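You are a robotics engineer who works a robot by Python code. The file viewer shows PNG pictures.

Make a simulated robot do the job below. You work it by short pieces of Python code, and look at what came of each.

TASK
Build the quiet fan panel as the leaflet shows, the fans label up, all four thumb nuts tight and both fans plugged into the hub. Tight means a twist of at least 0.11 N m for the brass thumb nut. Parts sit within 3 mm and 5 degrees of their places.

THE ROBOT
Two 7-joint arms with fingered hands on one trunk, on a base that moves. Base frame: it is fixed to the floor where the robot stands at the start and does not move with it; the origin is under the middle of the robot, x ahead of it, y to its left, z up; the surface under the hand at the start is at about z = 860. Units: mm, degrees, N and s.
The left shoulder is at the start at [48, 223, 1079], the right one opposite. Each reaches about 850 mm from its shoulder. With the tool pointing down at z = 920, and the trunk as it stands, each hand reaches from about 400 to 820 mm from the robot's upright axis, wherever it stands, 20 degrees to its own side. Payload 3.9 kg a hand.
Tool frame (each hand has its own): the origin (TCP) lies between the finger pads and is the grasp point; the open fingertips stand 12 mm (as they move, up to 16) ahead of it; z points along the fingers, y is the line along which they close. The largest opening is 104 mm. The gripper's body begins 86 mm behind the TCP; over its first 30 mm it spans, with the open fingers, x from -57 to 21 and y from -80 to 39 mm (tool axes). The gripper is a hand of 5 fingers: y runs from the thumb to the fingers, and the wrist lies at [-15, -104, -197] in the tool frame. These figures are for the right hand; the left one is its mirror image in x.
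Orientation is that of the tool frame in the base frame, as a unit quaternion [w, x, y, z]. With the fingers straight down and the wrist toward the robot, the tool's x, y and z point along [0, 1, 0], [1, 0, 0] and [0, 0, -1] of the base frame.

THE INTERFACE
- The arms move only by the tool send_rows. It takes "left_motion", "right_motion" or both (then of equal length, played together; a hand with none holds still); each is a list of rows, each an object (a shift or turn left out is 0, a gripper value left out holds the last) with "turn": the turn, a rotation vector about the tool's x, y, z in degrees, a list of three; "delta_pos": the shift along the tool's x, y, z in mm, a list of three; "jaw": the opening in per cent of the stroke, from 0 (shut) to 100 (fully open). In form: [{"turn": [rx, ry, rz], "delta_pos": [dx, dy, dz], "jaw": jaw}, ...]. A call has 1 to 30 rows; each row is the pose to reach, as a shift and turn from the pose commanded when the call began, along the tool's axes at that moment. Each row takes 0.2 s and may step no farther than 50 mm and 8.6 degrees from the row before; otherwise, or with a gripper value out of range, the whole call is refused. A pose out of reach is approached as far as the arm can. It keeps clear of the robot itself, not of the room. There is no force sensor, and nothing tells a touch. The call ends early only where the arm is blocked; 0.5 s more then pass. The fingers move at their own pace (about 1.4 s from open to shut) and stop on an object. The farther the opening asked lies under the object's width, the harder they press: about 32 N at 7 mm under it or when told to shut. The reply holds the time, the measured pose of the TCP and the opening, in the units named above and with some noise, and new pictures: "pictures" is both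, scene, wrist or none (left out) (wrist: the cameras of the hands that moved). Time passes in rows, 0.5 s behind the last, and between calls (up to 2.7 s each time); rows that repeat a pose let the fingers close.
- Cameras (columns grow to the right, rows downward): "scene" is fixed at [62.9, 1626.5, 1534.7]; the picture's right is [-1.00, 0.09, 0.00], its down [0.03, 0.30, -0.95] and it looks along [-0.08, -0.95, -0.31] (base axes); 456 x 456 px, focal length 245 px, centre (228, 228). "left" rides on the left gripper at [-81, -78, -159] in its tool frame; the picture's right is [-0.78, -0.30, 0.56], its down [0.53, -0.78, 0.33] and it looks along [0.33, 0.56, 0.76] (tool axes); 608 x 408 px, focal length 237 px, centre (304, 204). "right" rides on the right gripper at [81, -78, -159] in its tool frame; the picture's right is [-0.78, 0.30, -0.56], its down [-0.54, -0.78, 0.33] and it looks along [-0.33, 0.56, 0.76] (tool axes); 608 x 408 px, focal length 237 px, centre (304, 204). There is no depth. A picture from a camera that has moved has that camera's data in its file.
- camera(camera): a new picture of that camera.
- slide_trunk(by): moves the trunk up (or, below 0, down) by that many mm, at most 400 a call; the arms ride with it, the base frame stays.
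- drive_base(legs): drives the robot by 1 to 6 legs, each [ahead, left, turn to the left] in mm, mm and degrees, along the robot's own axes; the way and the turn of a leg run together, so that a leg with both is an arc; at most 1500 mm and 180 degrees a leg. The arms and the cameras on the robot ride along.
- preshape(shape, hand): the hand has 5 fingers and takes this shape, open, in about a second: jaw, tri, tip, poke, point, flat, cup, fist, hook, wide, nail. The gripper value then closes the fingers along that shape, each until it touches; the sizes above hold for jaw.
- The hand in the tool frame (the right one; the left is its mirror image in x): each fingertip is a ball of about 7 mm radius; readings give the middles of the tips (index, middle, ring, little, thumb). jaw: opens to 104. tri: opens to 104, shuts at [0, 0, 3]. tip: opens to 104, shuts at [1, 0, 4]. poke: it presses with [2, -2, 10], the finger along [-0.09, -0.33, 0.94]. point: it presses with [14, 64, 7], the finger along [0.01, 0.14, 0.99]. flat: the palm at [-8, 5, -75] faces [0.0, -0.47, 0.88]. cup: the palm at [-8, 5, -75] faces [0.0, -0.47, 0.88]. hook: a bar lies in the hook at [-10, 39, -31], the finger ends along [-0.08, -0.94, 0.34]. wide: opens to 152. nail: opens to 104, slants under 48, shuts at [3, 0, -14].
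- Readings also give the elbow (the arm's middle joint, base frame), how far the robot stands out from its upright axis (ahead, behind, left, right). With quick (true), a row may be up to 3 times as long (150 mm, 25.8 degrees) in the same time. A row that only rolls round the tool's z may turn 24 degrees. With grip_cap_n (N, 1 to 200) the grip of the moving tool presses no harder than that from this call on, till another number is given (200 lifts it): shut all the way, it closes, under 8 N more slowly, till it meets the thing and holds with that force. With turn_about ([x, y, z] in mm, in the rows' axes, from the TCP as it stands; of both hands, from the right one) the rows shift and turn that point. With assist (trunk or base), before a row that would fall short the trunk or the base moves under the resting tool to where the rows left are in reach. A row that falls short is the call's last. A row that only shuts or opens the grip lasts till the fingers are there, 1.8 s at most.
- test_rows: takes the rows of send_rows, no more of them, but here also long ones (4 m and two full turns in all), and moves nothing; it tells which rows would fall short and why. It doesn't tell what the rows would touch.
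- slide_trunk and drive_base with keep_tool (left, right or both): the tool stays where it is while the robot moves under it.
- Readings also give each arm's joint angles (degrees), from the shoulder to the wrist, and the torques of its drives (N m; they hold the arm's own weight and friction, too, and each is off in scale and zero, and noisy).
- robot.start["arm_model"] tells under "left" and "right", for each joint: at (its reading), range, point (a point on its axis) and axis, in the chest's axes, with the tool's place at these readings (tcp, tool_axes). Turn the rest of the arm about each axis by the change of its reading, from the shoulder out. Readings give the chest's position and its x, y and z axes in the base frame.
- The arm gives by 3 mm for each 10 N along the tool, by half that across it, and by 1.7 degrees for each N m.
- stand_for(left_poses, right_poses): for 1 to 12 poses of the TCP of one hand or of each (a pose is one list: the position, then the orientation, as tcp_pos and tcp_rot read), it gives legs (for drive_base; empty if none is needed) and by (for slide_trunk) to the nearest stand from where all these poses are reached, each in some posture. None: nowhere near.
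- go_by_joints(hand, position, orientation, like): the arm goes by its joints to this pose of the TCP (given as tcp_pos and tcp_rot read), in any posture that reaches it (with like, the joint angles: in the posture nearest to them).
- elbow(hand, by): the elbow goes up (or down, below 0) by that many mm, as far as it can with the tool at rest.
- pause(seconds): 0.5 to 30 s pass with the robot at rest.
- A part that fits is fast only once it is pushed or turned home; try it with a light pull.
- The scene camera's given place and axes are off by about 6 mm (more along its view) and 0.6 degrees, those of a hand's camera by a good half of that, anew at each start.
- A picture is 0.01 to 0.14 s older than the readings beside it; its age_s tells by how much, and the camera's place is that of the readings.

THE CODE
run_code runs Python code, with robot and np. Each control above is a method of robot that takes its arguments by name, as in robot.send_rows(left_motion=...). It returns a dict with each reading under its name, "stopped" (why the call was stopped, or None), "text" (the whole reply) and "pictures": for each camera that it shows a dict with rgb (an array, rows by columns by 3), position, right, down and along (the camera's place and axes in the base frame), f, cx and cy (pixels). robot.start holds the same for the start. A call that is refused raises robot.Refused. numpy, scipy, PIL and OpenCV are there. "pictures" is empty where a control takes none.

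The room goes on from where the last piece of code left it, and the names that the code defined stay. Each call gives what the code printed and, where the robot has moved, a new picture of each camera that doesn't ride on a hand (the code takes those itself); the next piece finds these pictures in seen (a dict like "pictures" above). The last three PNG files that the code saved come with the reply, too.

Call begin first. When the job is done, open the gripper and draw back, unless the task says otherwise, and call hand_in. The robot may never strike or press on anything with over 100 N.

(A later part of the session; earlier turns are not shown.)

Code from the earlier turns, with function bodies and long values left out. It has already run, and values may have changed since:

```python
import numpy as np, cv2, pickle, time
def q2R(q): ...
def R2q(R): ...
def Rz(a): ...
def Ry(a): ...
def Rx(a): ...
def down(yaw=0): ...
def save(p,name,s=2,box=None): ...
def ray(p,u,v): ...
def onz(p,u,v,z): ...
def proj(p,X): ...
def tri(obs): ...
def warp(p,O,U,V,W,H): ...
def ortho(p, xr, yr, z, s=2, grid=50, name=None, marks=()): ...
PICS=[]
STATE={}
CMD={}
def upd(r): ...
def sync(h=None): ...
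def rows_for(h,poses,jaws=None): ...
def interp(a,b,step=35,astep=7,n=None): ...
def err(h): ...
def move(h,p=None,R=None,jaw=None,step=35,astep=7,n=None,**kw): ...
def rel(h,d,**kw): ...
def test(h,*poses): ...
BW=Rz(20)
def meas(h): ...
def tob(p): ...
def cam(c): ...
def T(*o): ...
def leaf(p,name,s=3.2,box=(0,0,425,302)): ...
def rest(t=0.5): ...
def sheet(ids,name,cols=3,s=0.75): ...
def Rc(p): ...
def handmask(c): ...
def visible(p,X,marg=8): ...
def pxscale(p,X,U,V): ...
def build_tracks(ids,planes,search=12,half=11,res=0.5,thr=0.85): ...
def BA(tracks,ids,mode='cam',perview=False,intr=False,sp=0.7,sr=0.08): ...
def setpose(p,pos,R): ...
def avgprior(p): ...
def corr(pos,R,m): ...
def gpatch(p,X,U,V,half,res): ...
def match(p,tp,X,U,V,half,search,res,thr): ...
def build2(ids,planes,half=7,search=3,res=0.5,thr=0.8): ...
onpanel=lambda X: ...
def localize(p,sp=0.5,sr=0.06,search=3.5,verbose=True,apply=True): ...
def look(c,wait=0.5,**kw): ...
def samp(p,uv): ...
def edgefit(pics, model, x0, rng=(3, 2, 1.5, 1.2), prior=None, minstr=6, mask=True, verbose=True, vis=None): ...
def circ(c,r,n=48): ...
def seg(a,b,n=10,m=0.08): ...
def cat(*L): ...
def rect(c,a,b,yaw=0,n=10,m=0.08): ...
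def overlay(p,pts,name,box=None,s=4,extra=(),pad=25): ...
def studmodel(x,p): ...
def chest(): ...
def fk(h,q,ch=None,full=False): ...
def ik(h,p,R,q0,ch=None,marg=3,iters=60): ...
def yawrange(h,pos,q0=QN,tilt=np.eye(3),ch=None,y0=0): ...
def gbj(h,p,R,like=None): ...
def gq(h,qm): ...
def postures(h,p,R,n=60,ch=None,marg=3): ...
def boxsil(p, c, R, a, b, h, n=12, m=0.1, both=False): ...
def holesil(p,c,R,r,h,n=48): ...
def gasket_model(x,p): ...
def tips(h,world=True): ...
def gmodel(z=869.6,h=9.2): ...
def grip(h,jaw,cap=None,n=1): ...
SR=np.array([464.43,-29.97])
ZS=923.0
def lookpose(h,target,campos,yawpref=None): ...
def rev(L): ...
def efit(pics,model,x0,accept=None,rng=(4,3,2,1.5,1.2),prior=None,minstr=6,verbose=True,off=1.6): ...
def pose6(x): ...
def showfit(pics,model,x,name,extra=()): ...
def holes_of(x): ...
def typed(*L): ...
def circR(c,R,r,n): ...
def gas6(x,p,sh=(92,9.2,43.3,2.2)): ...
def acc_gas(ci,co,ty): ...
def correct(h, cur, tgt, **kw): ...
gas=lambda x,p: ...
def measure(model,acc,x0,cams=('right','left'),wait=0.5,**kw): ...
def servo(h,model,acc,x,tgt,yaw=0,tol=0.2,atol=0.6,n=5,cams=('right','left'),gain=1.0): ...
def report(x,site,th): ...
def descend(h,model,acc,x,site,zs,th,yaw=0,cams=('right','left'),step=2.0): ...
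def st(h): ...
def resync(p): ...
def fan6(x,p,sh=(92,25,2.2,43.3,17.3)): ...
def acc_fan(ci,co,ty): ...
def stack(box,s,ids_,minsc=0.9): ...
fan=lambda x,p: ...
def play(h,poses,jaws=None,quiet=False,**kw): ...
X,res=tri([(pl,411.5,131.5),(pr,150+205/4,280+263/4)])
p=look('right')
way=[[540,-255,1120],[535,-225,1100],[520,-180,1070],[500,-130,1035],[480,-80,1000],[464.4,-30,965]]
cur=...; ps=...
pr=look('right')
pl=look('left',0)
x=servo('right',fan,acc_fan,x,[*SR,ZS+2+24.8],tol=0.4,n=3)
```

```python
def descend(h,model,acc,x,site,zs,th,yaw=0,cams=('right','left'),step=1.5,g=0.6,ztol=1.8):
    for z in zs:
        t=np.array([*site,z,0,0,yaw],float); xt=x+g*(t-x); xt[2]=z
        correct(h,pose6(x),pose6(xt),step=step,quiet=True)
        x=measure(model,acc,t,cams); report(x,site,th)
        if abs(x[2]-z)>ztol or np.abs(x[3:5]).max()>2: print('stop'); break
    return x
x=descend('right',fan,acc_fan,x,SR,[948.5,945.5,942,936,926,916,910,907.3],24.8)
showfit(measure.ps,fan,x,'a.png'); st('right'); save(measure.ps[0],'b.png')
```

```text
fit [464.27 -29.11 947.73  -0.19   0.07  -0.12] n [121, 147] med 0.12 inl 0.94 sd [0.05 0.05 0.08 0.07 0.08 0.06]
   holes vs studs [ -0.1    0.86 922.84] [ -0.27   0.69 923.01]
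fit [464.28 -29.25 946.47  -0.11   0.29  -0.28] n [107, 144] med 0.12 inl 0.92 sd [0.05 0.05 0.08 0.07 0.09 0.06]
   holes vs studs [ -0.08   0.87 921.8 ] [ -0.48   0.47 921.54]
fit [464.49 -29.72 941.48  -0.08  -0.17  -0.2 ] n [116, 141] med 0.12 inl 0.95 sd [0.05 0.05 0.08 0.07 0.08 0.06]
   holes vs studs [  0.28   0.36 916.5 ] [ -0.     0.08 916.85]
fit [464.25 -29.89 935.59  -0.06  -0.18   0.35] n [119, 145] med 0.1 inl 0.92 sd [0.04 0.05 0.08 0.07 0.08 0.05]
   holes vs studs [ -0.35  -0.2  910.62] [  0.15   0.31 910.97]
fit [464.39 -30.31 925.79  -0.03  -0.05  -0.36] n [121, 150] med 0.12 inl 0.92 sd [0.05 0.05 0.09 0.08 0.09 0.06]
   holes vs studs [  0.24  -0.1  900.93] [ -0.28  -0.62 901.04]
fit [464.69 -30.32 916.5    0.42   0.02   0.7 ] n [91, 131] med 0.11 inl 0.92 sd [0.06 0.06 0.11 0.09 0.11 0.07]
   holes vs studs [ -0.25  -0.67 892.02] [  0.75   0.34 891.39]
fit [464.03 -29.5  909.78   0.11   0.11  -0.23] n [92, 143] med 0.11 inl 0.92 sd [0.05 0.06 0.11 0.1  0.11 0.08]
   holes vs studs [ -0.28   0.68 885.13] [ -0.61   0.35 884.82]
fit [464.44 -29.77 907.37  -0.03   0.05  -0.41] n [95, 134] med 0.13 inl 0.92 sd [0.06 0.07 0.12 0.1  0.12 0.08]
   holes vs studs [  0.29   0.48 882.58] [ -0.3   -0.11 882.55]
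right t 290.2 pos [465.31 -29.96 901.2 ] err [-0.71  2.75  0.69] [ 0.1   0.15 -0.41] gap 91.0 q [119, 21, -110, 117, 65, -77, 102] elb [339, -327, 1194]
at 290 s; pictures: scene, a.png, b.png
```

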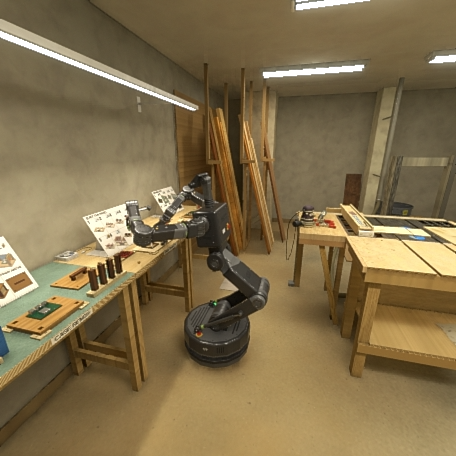

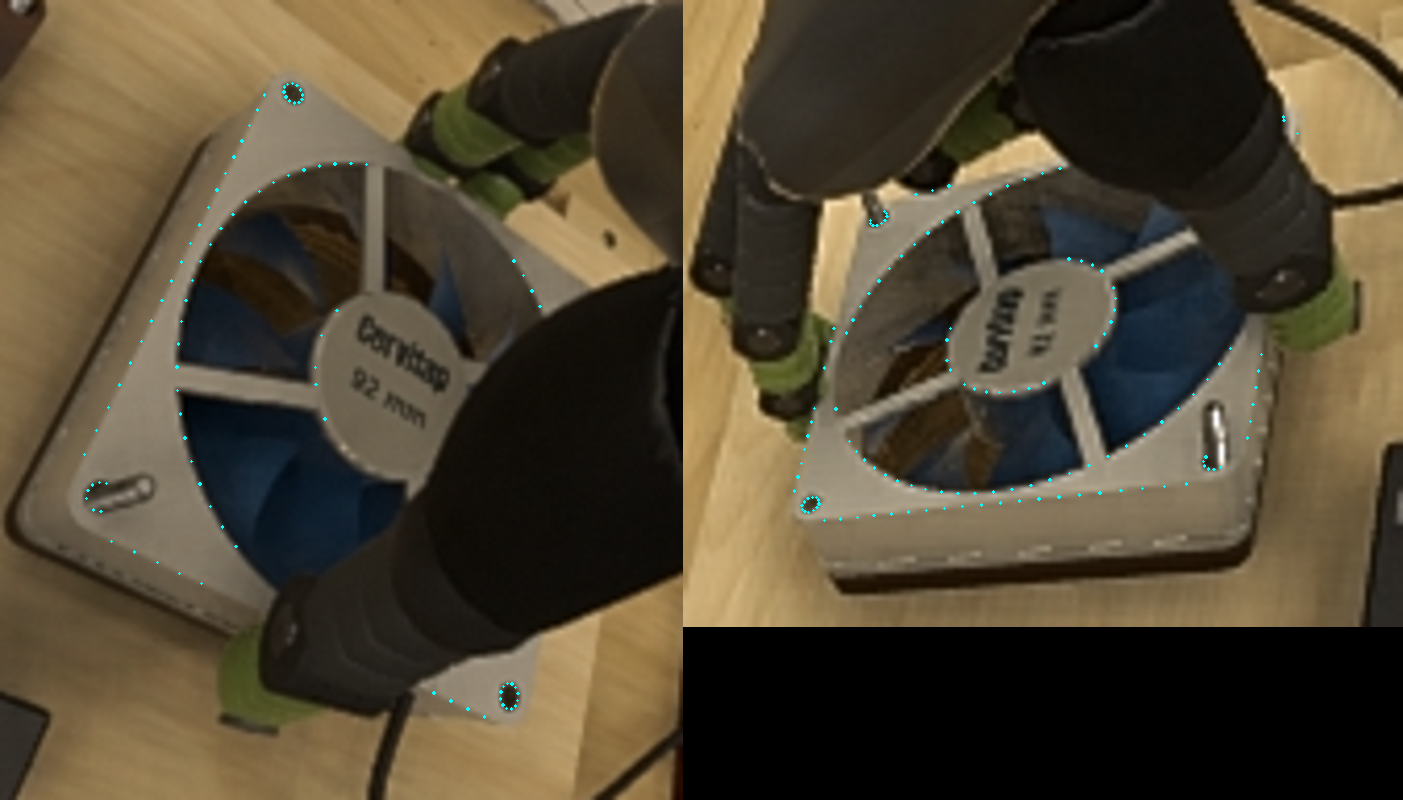

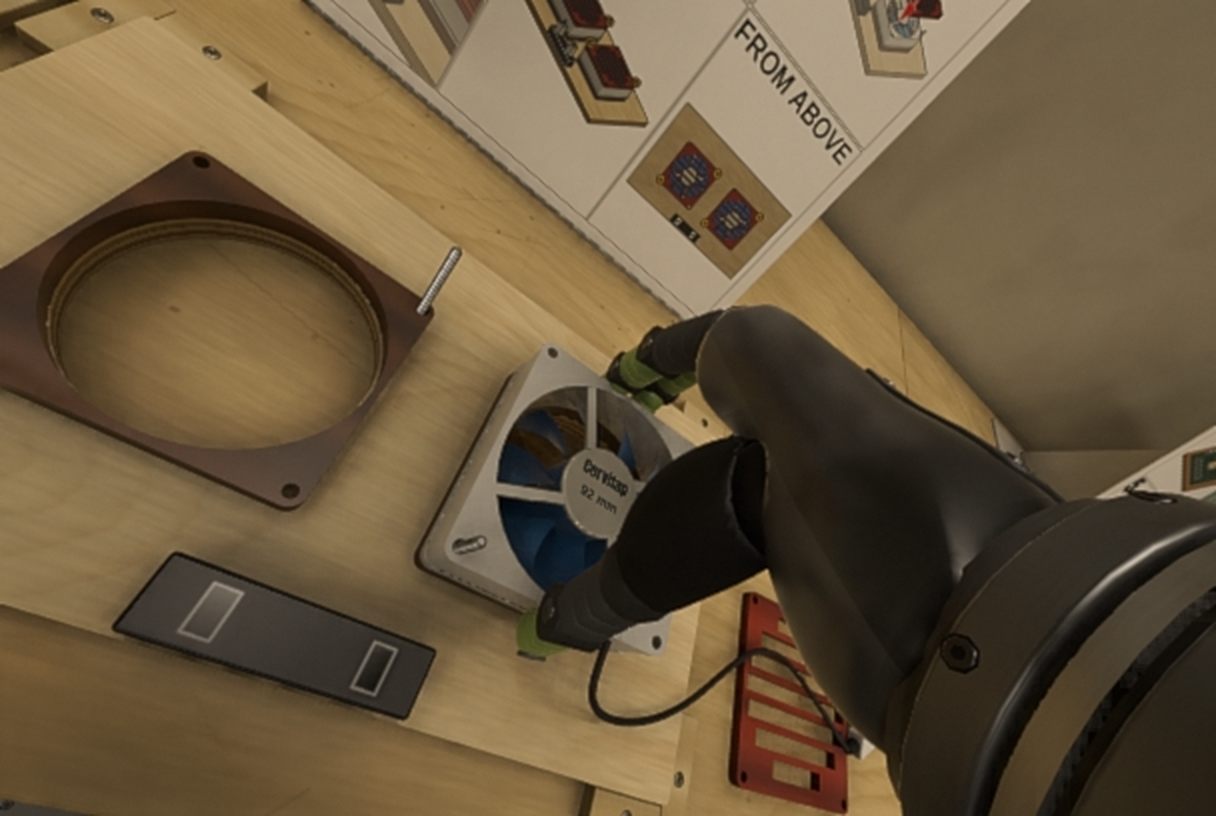

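```python
grip('right',100)
rel('right',[0,0,70],step=10)
x=measure(fan,acc_fan,x); report(x,SR,24.8)
move('right',[460,-330,1000],down(0))
pa=look('right'); save(pa,'a.png')
def wpose(p,R): return list(map(float,BW.T@np.array(p,float)))+R2q(BW.T@R)
for yaw in(0,-45,-90,45,90):
    r=robot.stand_for(left_poses=[wpose([880,400,879],down(yaw)),wpose([860,410,960],down(yaw))]); print(yaw,r['text'])
```

```text
right t 295.3 pos [465.22 -30.   901.3 ] err [-0.81  2.72  0.79] [ 0.    0.22 -0.25] gap 98.3 q [119, 21, -110, 117, 65, -77, 102] elb [339, -327, 1194]
   tips [[8.9, 57.7, 2.6], [-8.2, 58.9, 4.3], [-24.9, -7.0, -56.3], [-36.3, -8.3, -62.0], [-0.4, -60.6, 0.5]]
right t 297.2 pos [466.4  -30.63 971.5 ] err [0.38 2.09 0.99] [ 0.1   0.16 -0.31] gap 98.3 q [126, 23, -104, 115, 75, -80, 95] elb [321, -330, 1225]
fit [464.37 -29.56 907.36   0.09   0.12  -0.49] n [182, 215] med 0.1 inl 0.95 sd [0.03 0.05 0.09 0.08 0.09 0.06]
   holes vs studs [  0.24   0.8  882.71] [ -0.46   0.1  882.41]
right t 300.7 pos [ 459.92 -327.13  999.3 ] err [-0.08  2.87 -0.7 ] [-0.03  0.16 -0.11] gap 98.3 q [130, 76, -105, 120, 80, -75, 46] elb [129, -536, 1136]
pic 149 loc 25 / 32 med 0.23 corr [ 0.27  0.33 -0.05 -0.01  0.    0.02]
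0 legs: [[225.0, 150.0, 0.0]]
by: 0.0
-45 legs: [[225.0, 150.0, 0.0], [0.0, 0.0, -15.0]]
by: 0.0
-90 legs: [[225.0, 150.0, 0.0], [0.0, 0.0, -30.0]]
by: 0.0
45 legs: [[225.0, 0.0, 0.0], [0.0, 0.0, -15.0]]
by: 0.0
90 legs: [[225.0, 0.0, 0.0], [0.0, 0.0, -30.0]]
by: 0.0
at 301 s; pictures: scene, a.png
```

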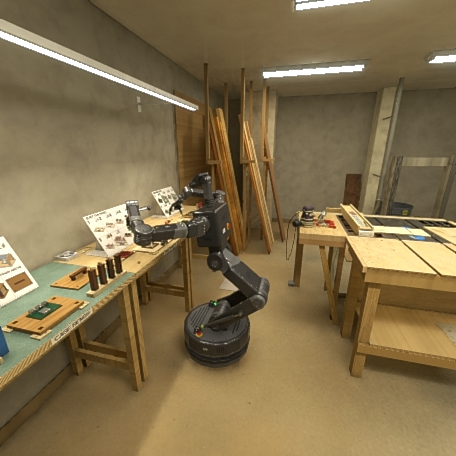

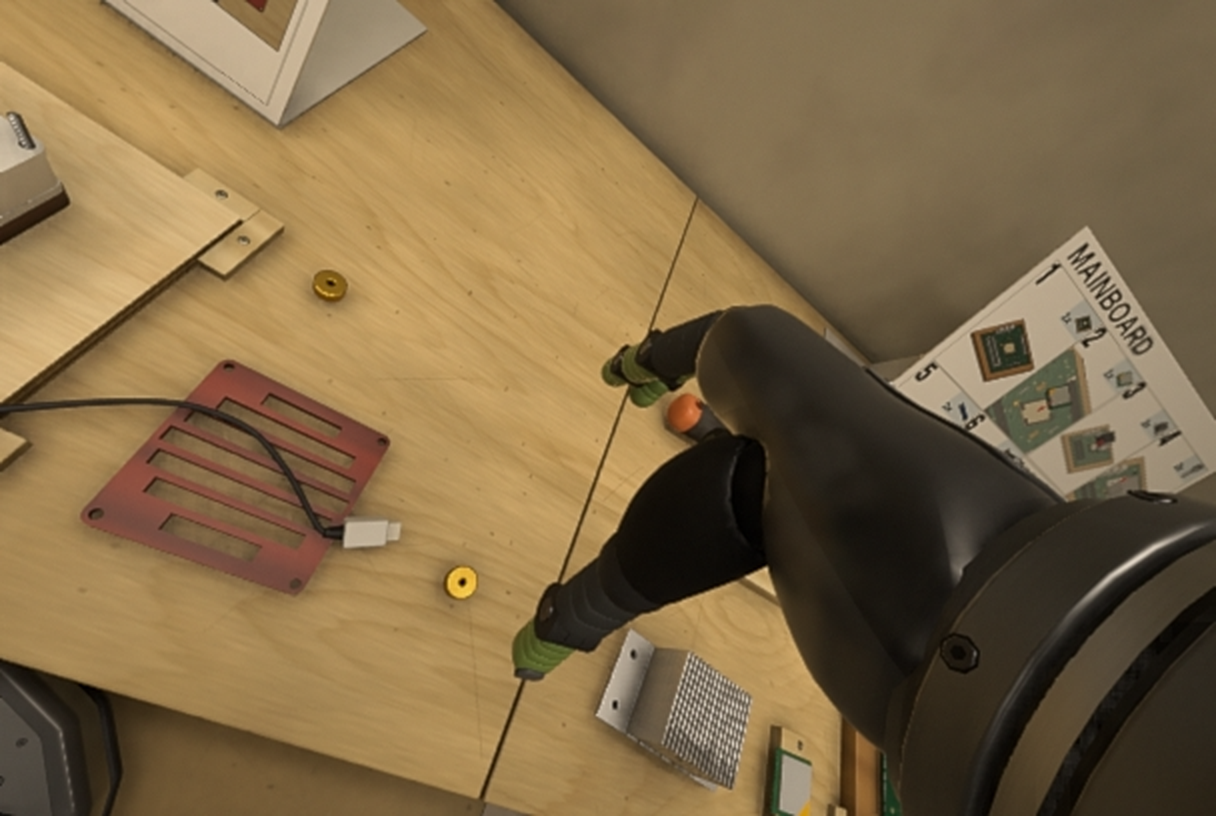

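```python
ps_=cam('scene')
for u,v in[(275,780),(290,760),(378,622),(158,748),(290,606),(383,612)]: print((u,v),onz(ps_,u/2,v/2,0))
save(ps_,'c.png',5,(60,190,290,410))
move('left',[560,420,1060],down(0))
print(test('left',([720,500,1030],down(25))))
move('left',[720,500,1030],down(25))
p=look('left'); save(p,'a.png'); ortho(p,(760,1000),(150,520),870,3,grid=20,name='b.png')
```

```text
(275, 780) [405.71 516.8    0.  ]
(290, 760) [399.72 437.86   0.  ]
(378, 622) [ 412.79 -353.25    0.  ]
(158, 748) [884.78 517.42   0.  ]
(290, 606) [ 913.02 -358.26    0.  ]
(383, 612) [ 421.03 -435.85    0.  ]
left t 303.2 pos [ 560.62  419.54 1058.4 ] err [ 0.62 -0.46 -1.6 ] [ 0.12 -0.23 -0.2 ] gap 0.0 q [108, 66, -73, 85, 80, -82, 19] elb [195, 516, 1120]
left hand would fall short: row 1 (row 1: the arm is stretched; short by 8.0 mm and 1.0 degrees; no clear posture reaches the last pose from here; it does with the base 100.0 mm ahead and 0.0 to the left; it does with the tool turned by [1.0, -15.0, 0.0] degrees about the base axes; with assist the robot looks for a place from which the rows are in reach)
left fingertips at the last pose, as now bent (base frame): [[852.0, 219.0, 1027.0], [850.0, 236.0, 1028.0], [850.0, 253.0, 1031.0], [851.0, 269.0, 1044.0], [849.0, 227.0, 1031.0]]
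left t 305.3 pos [ 712.22  498.88 1032.4 ] err [-7.78 -1.12  2.4 ] [ 0.26  0.02 -0.87] gap 0.0 q [111, 27, -74, 8, 67, -68, 5] elb [337, 353, 1159]
pic 151 not located 0
at 306 s; pictures: scene, c.png, a.png, b.png
```

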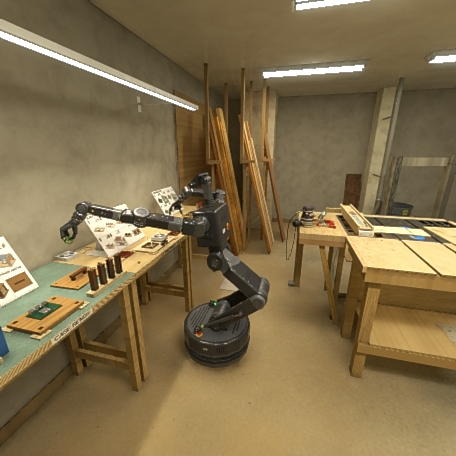

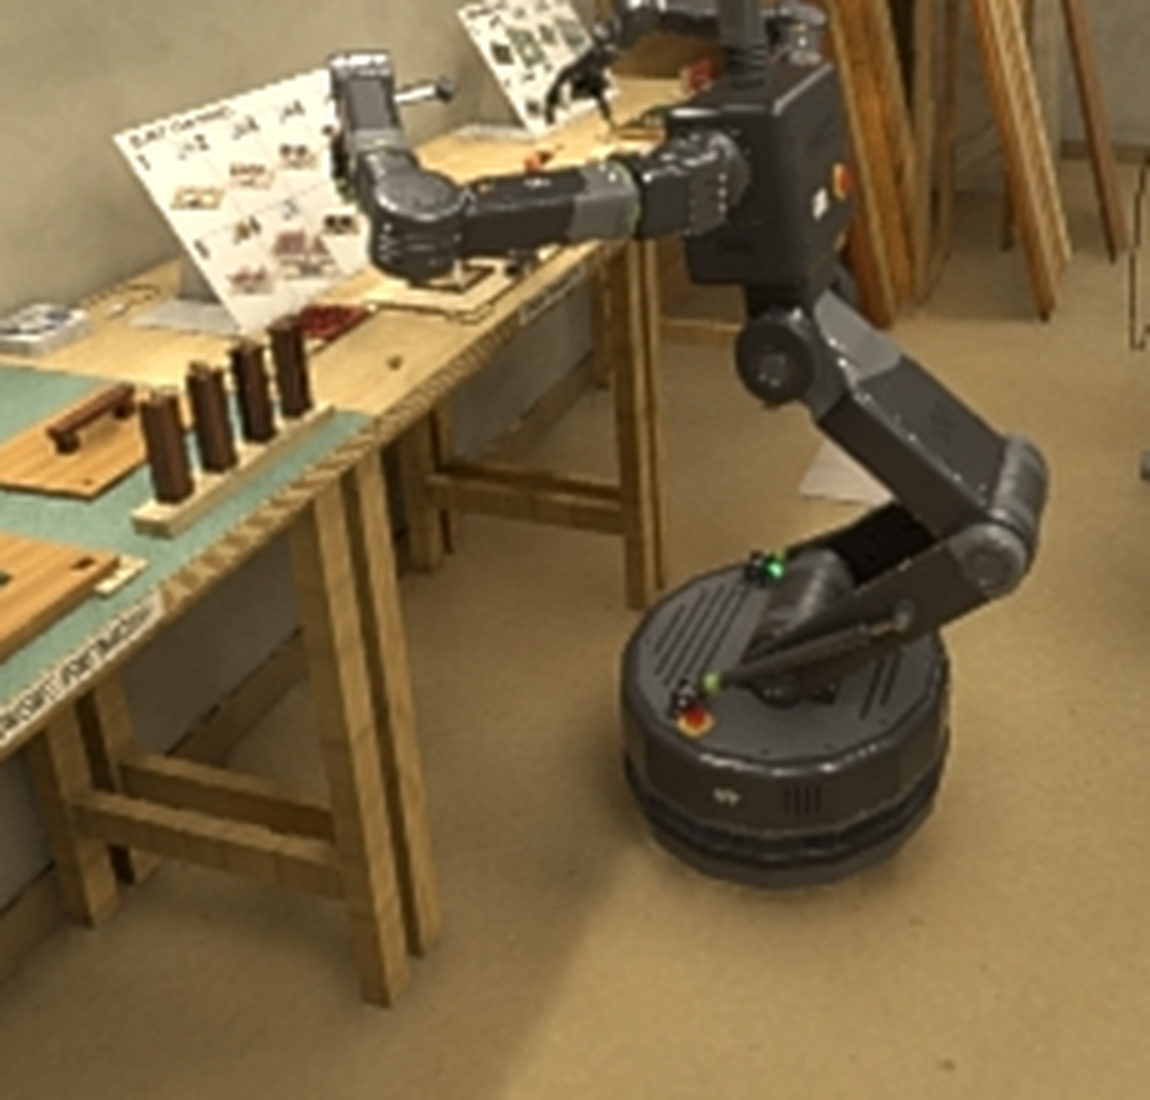

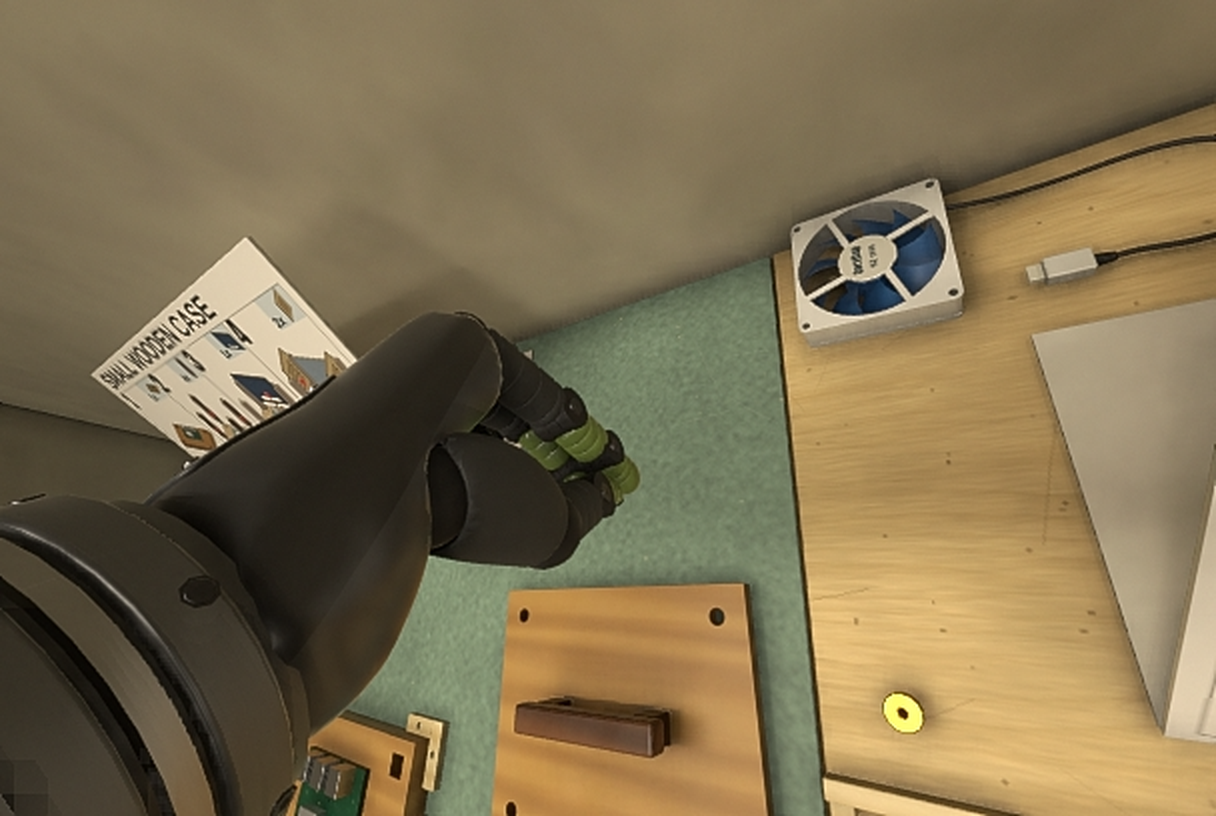

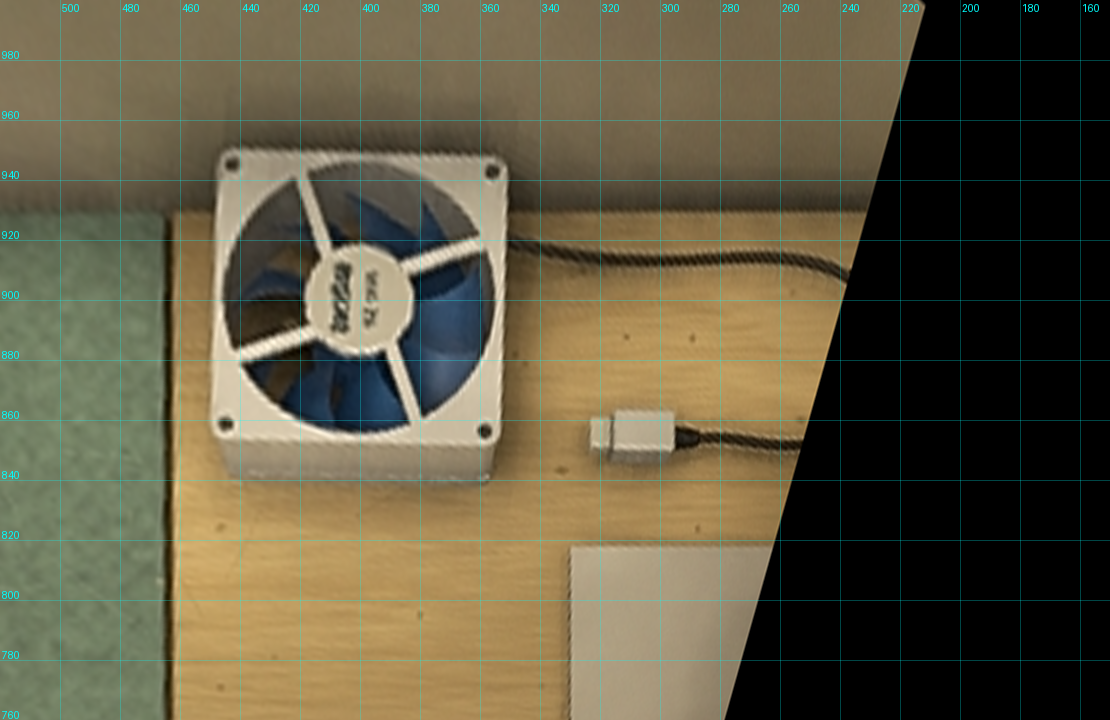

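```python
pB=p; resync(p)
FB=efit([pB,PICS[3]],fan,[891,399,885.3,0,0,-1.3],acc_fan,rng=(5,3,2,1.5,1),prior=[9,9,.5,.1,.1,9])
for u,v in[(250,722),(150,868),(20,1010),(300,672)]: print(onz(ps_,60+u/5,190+v/5,0))
# wall by photo-consistency between two left pictures
def wall(p,xw): 
    g=cv2.cvtColor(warp(p,[xw,560,1150],[0,-1,0],[0,0,-1],170,190),cv2.COLOR_RGB2GRAY).astype(np.float32); return cv2.GaussianBlur(g,(0,0),2)-cv2.GaussianBlur(g,(0,0),12)
print([(xw,round(float(np.corrcoef(wall(pB,xw).ravel(),wall(PICS[3],xw).ravel())[0,1]),2)) for xw in range(930,1040,6)])
ch0=chest()
for dx,dy in[(150,120),(180,130),(200,130),(220,140)]:
    for tilt in(20,30,40):
        R=Ry(-tilt)@down(-91.3); ch=(ch0[0]+[dx,dy,0],ch0[1])
        q,ok=ik('left',np.array([FB[0],FB[1],879]),R,[90,30,-60,60,80,-80,-30],ch)
        print(dx,dy,tilt,ok,np.round(q),np.round(fk('left',q,ch,True)[2][[3,5,6]]).tolist() if ok else '')
```

```text
fit [890.18 399.63 884.78   0.01  -0.01  -1.62] n [220, 183] med 0.14 inl 0.96 sd [0.17 0.04 0.23 0.1  0.08 0.08]
[946.79 124.97   0.  ]
[878.06 422.87   0.  ]
[869.12 655.01   0.  ]
[947.55  -7.39   0.  ]
[(930, 0.01), (936, 0.01), (942, 0.01), (948, 0.01), (954, 0.01), (960, 0.01), (966, 0.01), (972, 0.01), (978, 0.01), (984, 0.01), (990, 0.01), (996, 0.01), (1002, 0.01), (1008, 0.01), (1014, 0.01), (1020, 0.01), (1026, 0.01), (1032, 0.0), (1038, 0.0)]
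150 120 20 False [  94.   16.  -56.    7.   97.  -81. -112.] 
150 120 30 True [  90.   21.  -51.   16.   95.  -75. -114.] [[509.0, 446.0, 1055.0], [806.0, 504.0, 1058.0], [828.0, 470.0, 1020.0]]
150 120 40 True [  79.   32.  -49.   43.   96.  -64. -109.] [[475.0, 503.0, 1007.0], [777.0, 504.0, 1041.0], [804.0, 471.0, 1007.0]]
180 130 20 True [  91.   21.  -53.   17.   94.  -82. -106.] [[540.0, 453.0, 1061.0], [839.0, 504.0, 1070.0], [853.0, 471.0, 1029.0]]
180 130 30 True [ 81.  32. -51.  45.  95. -72. -99.] [[507.0, 514.0, 1016.0], [807.0, 504.0, 1059.0], [828.0, 471.0, 1020.0]]
180 130 40 True [  75.   38.  -50.   58.   95.  -61. -100.] [[480.0, 544.0, 993.0], [777.0, 504.0, 1041.0], [804.0, 471.0, 1007.0]]
200 130 20 True [ 85.  29. -53.  37.  95. -81. -96.] [[538.0, 499.0, 1032.0], [839.0, 504.0, 1070.0], [853.0, 471.0, 1029.0]]
200 130 30 True [ 78.  37. -51.  54.  95. -71. -94.] [[510.0, 536.0, 1006.0], [807.0, 504.0, 1058.0], [828.0, 471.0, 1020.0]]
200 130 40 True [ 73.  42. -50.  66.  95. -60. -96.] [[484.0, 562.0, 988.0], [777.0, 504.0, 1041.0], [804.0, 471.0, 1007.0]]
220 140 20 True [ 81.  34. -53.  50.  96. -79. -89.] [[542.0, 533.0, 1018.0], [839.0, 504.0, 1070.0], [853.0, 471.0, 1029.0]]
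220 140 30 True [ 76.  40. -52.  64.  95. -69. -89.] [[515.0, 563.0, 999.0], [807.0, 504.0, 1059.0], [828.0, 471.0, 1020.0]]
220 140 40 True [ 71.  45. -51.  73.  95. -58. -91.] [[490.0, 585.0, 986.0], [777.0, 504.0, 1041.0], [804.0, 471.0, 1007.0]]
at 306 s; pictures: none, as the robot has not moved
```

```python
move('left',[560,440,1100],down(-20))
move('left',[430,330,1130],down(-50))
r=upd(robot.preshape(shape='tri',hand='left'))
move('right',[380,-400,1120],down(10))
r=upd(robot.drive_base(legs=[[190,130,0]])); print(r['stopped'],STATE['robot x, y, heading']); sync()
p=look('right'); resync(p); p=look('left',0); resync(p); st('left'); st('right'); save(p,'a.png')
```

```text
left t 308.3 pos [ 557.78  438.73 1099.2 ] err [-2.22 -1.27 -0.8 ] [ 0.08  0.08 -0.1 ] gap 0.0 q [110, 62, -68, 70, 91, -88, -10] elb [212, 503, 1132]
left t 309.9 pos [ 428.9   331.16 1129.5 ] err [-1.1   1.16 -0.5 ] [ 0.31 -0.08 -0.19] gap 0.0 q [112, 70, -61, 96, 112, -95, -14] elb [171, 523, 1127]
right t 313.1 pos [ 380.69 -400.66 1119.2 ] err [ 0.69 -0.66 -0.8 ] [-0.1   0.06 -0.14] gap 98.3 q [145, 84, -93, 111, 99, -94, 19] elb [79, -547, 1124]
None [219.6, 55.6, -20.3]
pic 152 loc 100 / 112 med 0.12 corr [ 0.17  0.62 -0.7  -0.01 -0.01 -0.03]
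pic 153 loc 79 / 87 med 0.09 corr [ 0.31 -0.48 -0.2   0.03  0.01  0.  ]
left t 315.8 pos [ 619.01  459.1  1130.2 ] err [-0.04  0.64 -0.65] [ 0.   -0.02 -0.01] gap 97.7 q [112, 69, -61, 96, 112, -96, -13] elb [362, 649, 1125]
right t 315.8 pos [ 571.38 -269.64 1119.3 ] err [ 0.75  0.42 -0.35] [ 0.03 -0.01 -0.  ] gap 98.3 q [145, 84, -93, 111, 99, -94, 19] elb [269, -419, 1122]
at 316 s; pictures: scene, a.png
```

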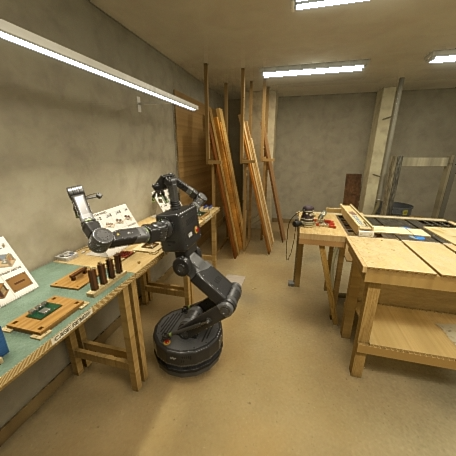

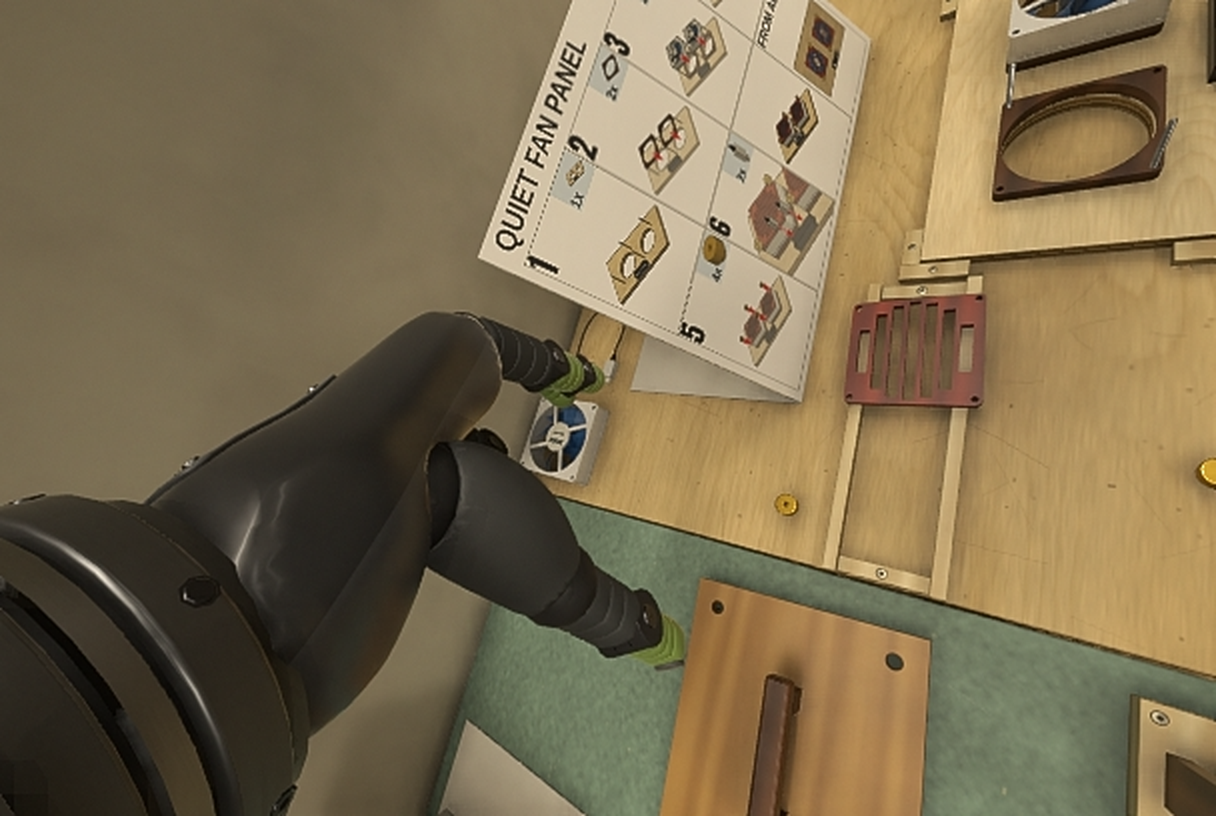

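```python
print(onz(p,235,360,861))
RB=Rz(-1.6)@Ry(-25)@down(-90)
way=[([700,480,1030],RB),([845,470,960],RB),([865,400,935],RB)]
print(test('left',*way,([886,399.6,877],RB)))
for w in way: move('left',*w,step=20)
p=look('left'); resync(p); save(p,'a.png'); print(tips('left',False))
x=efit([p],fan,FB,acc_fan,rng=(5,3,2,1.5,1))
```

```text
[916.48 724.73 861.  ]
every row is in reach
left fingertips at the last pose, as now bent (base frame): [[944.0, 24.0, 869.0], [958.0, 15.0, 876.0], [973.0, 81.0, 937.0], [980.0, 79.0, 947.0], [993.0, 128.0, 874.0]]
left t 317.6 pos [ 701.23  479.98 1029.6 ] err [ 1.23 -0.02 -0.4 ] [0.01 0.21 0.13] gap 97.7 q [92, 69, -59, 89, 116, -83, -76] elb [371, 651, 1083]
left t 320.4 pos [845.23 471.74 958.4 ] err [ 0.23  1.74 -1.6 ] [0.09 0.22 0.26] gap 97.7 q [94, 45, -66, 50, 111, -81, -96] elb [484, 570, 1075]
left t 321.7 pos [864.56 402.26 934.3 ] err [-0.44  2.26 -0.7 ] [0.2  0.24 0.29] gap 97.7 q [91, 39, -66, 53, 107, -75, -90] elb [502, 544, 1061]
pic 154 not located 0
[[ -9.   56.1   4.2]
 [  8.8  59.6   4.4]
 [ 24.9  -6.8 -55.1]
 [ 36.2  -8.  -61.1]
 [ -0.1 -59.3   1.7]]
fit [891.16 399.9  885.13   0.12  -0.02  -1.64] n [156] med 0.11 inl 0.97 sd [0.19 0.11 0.21 0.13 0.09 0.09]
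at 322 s; pictures: scene, a.png
```

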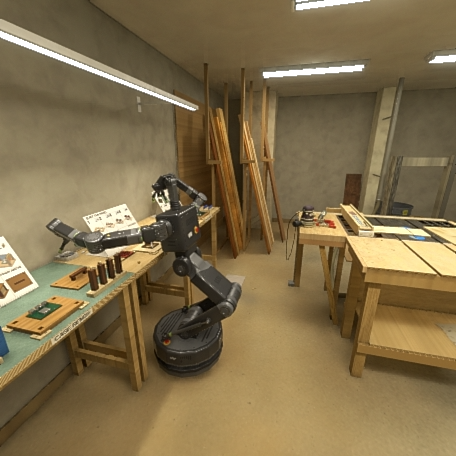

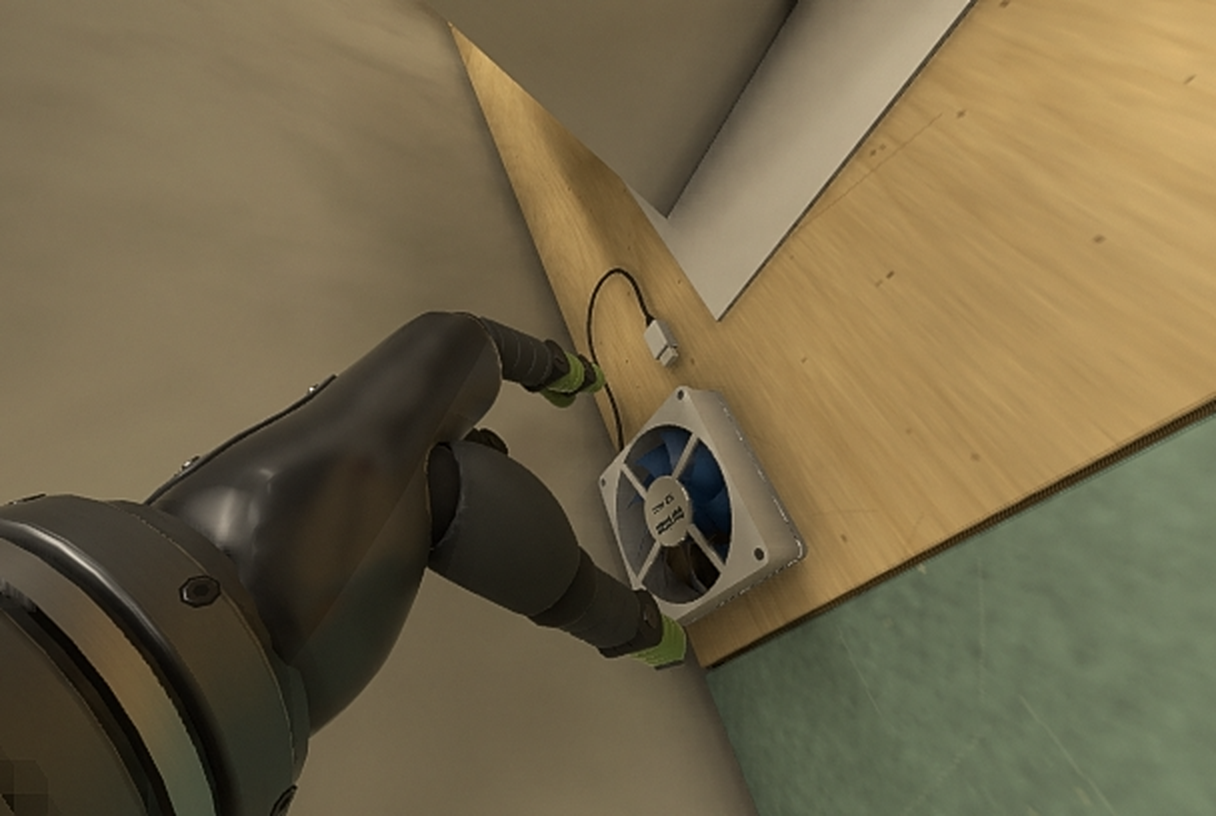

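```python
move('left',[880,398.6,903],RB,step=8)
p=look('left',verbose=False); resync(p); print(p['pt'])
x=efit([p],fan,x,acc_fan,prior=[9,9,.5,.1,.1,9])
move('left',[x[0]-3,x[1]-1.3,877],RB,step=5)
grip('left',0,22); rest()
rel('left',[-2,0,15],step=4)
p=look('left',verbose=False); print(p['pt']); x=efit([p],fan,x+[-2,0,15,0,0,0],acc_fan); save(p,'a.png')
```

```text
left t 323.7 pos [881.49 398.73 902.7 ] err [ 1.49  0.13 -0.3 ] [-0.33 -0.24 -0.22] gap 97.7 q [88, 35, -65, 46, 107, -74, -96] elb [512, 529, 1047]
[882.18 398.81 903.12]
fit [892.18 400.01 885.13   0.09  -0.02  -1.49] n [54] med 0.09 inl 0.95 sd [0.3  0.28 0.35 0.12 0.12 0.15]
left t 325.8 pos [888.15 399.14 876.5 ] err [-1.03  0.42 -0.5 ] [-0.22 -0.22 -0.19] gap 97.3 q [87, 34, -67, 42, 109, -72, -99] elb [516, 521, 1040]
left t 326.8 pos [887.9  398.94 876.6 ] err [-1.28  0.23 -0.4 ] [-0.3  -0.23 -0.32] gap 90.5 q [87, 34, -67, 42, 109, -72, -99] elb [516, 521, 1040]
   tips [[-9.4, 57.5, 3.5], [8.6, 49.0, 4.0], [24.9, -6.8, -55.1], [36.2, -8.0, -61.1], [-0.8, -58.0, 2.1]]
left t 328.5 pos [885.46 398.05 890.9 ] err [-1.72 -0.66 -1.1 ] [-0.22 -0.22 -0.19] gap 88.5 q [88, 34, -67, 43, 109, -72, -98] elb [515, 523, 1047]
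[885.84 397.41 890.97]
fit [889.17 398.18 900.2    0.59  -0.95  -2.09] n [61] med 0.11 inl 0.97 sd [0.28 0.19 0.25 0.17 0.13 0.12]
at 329 s; pictures: scene, a.png
```

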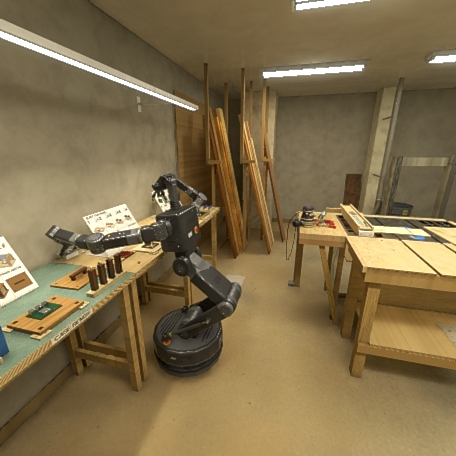

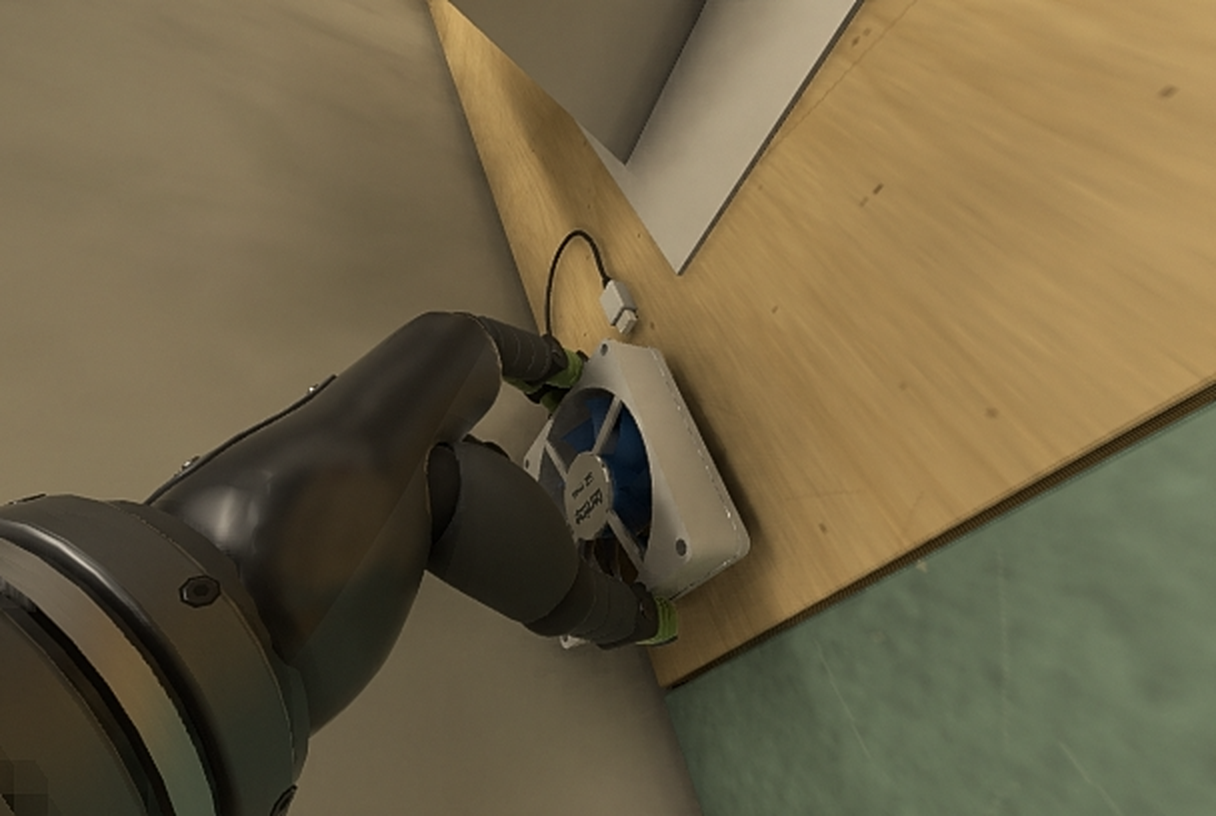

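```python
way=[([865,470,940],RB),([830,490,1060],RB),([770,490,1170],RB)]
print(test('left',*way))
move('left',*way[0],step=10); move('left',*way[1],step=10)
p=look('left',verbose=False); save(p,'a.png')
move('left',*way[2],step=10)
p=look('left',1.0); save(p,'b.png')
```

```text
every row is in reach
left fingertips at the last pose, as now bent (base frame): [[863.0, 150.0, 1162.0], [880.0, 148.0, 1169.0], [886.0, 204.0, 1238.0], [894.0, 201.0, 1248.0], [909.0, 246.0, 1166.0]]
left t 331.3 pos [864.1  469.88 939.4 ] err [-0.9  -0.12 -0.6 ] [ 0.23 -0.01 -0.19] gap 88.1 q [92, 40, -64, 41, 109, -82, -101] elb [500, 551, 1070]
left t 334.4 pos [ 827.95  489.39 1060.5 ] err [-2.05 -0.61  0.5 ] [ 0.23 -0.01 -0.19] gap 88.2 q [105, 43, -63, 43, 108, -93, -93] elb [491, 566, 1124]
left t 337.9 pos [ 767.63  489.04 1170.4 ] err [-2.37 -0.96  0.4 ] [ 0.23 -0.01 -0.19] gap 88.9 q [117, 46, -64, 48, 110, -103, -83] elb [464, 574, 1170]
pic 158 not located 2
at 339 s; pictures: scene, a.png, b.png
```

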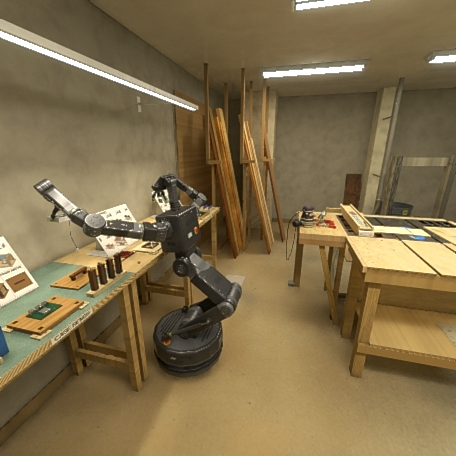

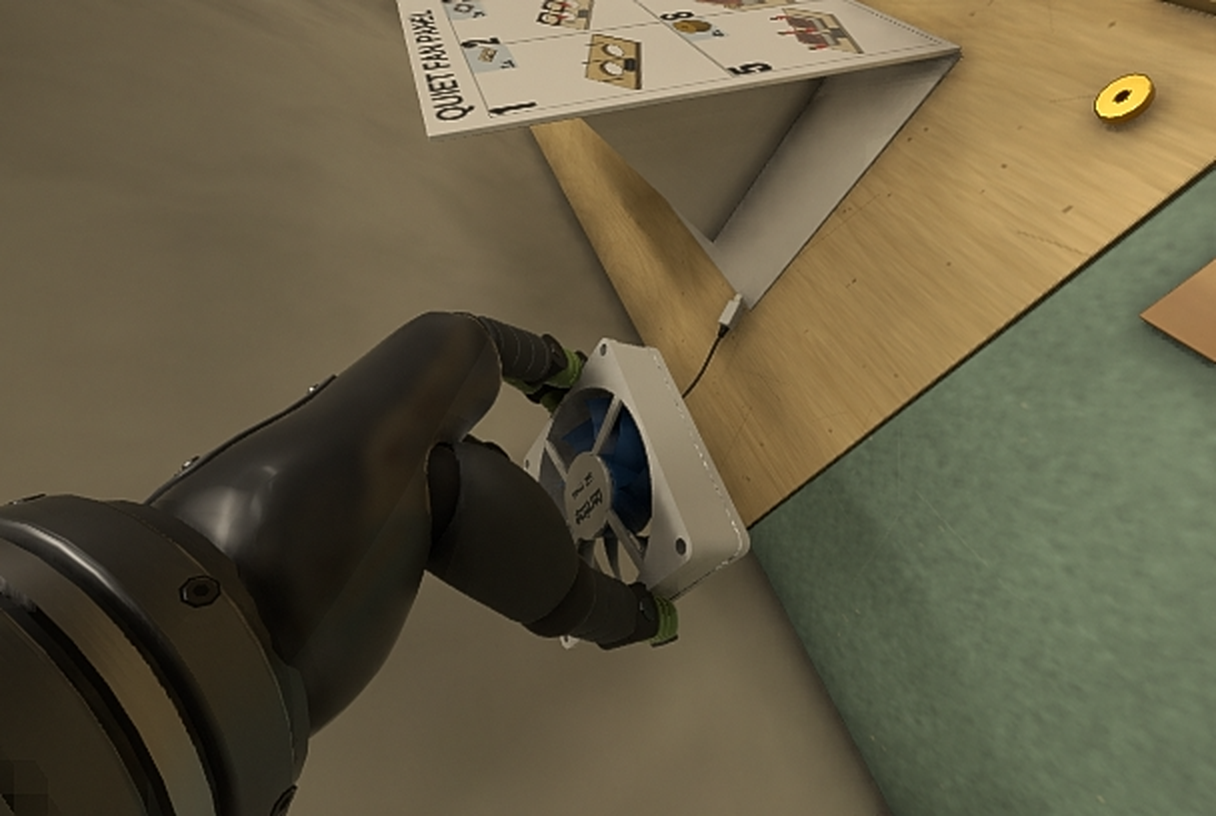

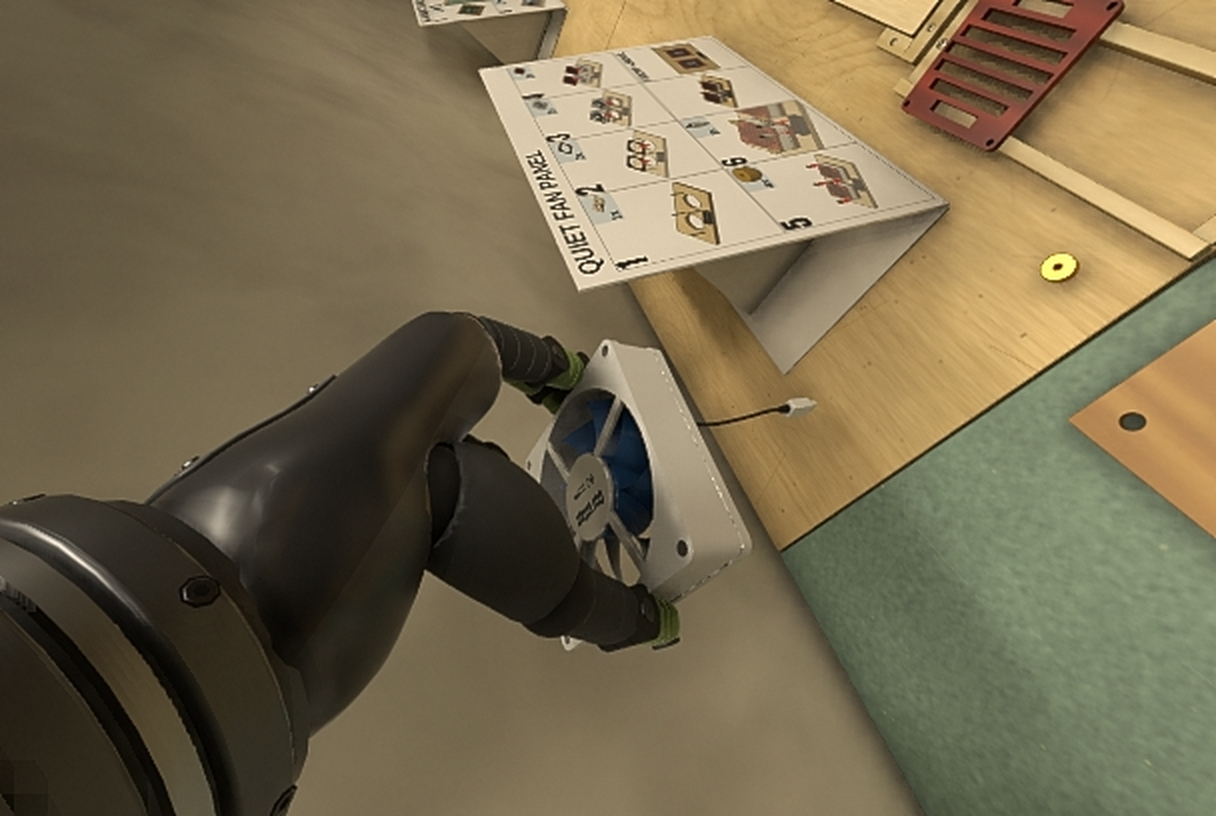

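```python
r=upd(robot.drive_base(legs=[[-190,0,0]])); print(r['stopped']); sync()
p=look('left'); resync(p)
move('left',[500,470,1175],step=10)
r=upd(robot.drive_base(legs=[[0,-130,0]])); print(r['stopped'],STATE['robot x, y, heading']); sync()
p=look('right'); resync(p); p=look('left',0); resync(p); st('left'); st('right'); save(p,'a.png')
def RBy(a): return Rz(a)@Ry(-25)@down(-90)
way=[([520,335,1170],RBy(-45)),([535,332,1150],RBy(-90)),([535,325,1115],RBy(-90)),([515,250,1070],RBy(-90)),([464,102,965],RBy(-90)),([464,102,900],RBy(-90))]
print(test('left',*way))
```

```text
None
pic 159 not located 5
left t 344.6 pos [ 499.63  469.28 1174.4 ] err [-0.37 -0.72 -0.6 ] [ 0.05  0.   -0.1 ] gap 88.7 q [114, 58, -58, 75, 116, -101, -68] elb [226, 625, 1142]
None [0.8, 3.6, -20.5]
pic 160 loc 25 / 32 med 0.11 corr [ 0.14  0.55 -0.28 -0.01 -0.02 -0.07]
pic 161 loc 11 / 14 med 0.12 corr [ 0.24 -0.27  0.15  0.02  0.04  0.02]
left t 346.9 pos [ 498.98  337.73 1175.5 ] err [ 0.04  0.74 -0.58] [-0.05 -0.07  0.05] gap 88.7 q [114, 58, -58, 74, 116, -101, -68] elb [226, 489, 1144]
right t 346.9 pos [ 379.28 -402.34 1120.4 ] err [1.03 0.24 0.64] [ 0.03 -0.08 -0.08] gap 98.3 q [146, 84, -93, 110, 100, -95, 19] elb [82, -549, 1120]
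left hand would fall short: row 1, 2, 3, 4, 5 (row 1: joint 5, 6 at its end (1 is at the shoulder); short by 3.0 mm and 4.0 degrees; another posture of the arm reaches the last pose; with assist the robot looks for a place from which the rows are in reach)
left fingertips at the last pose, as now bent (base frame): [[423.0, -38.0, 892.0], [422.0, -55.0, 899.0], [478.0, -59.0, 969.0], [475.0, -68.0, 978.0], [521.0, -81.0, 896.0]]
at 348 s; pictures: scene, a.png
```

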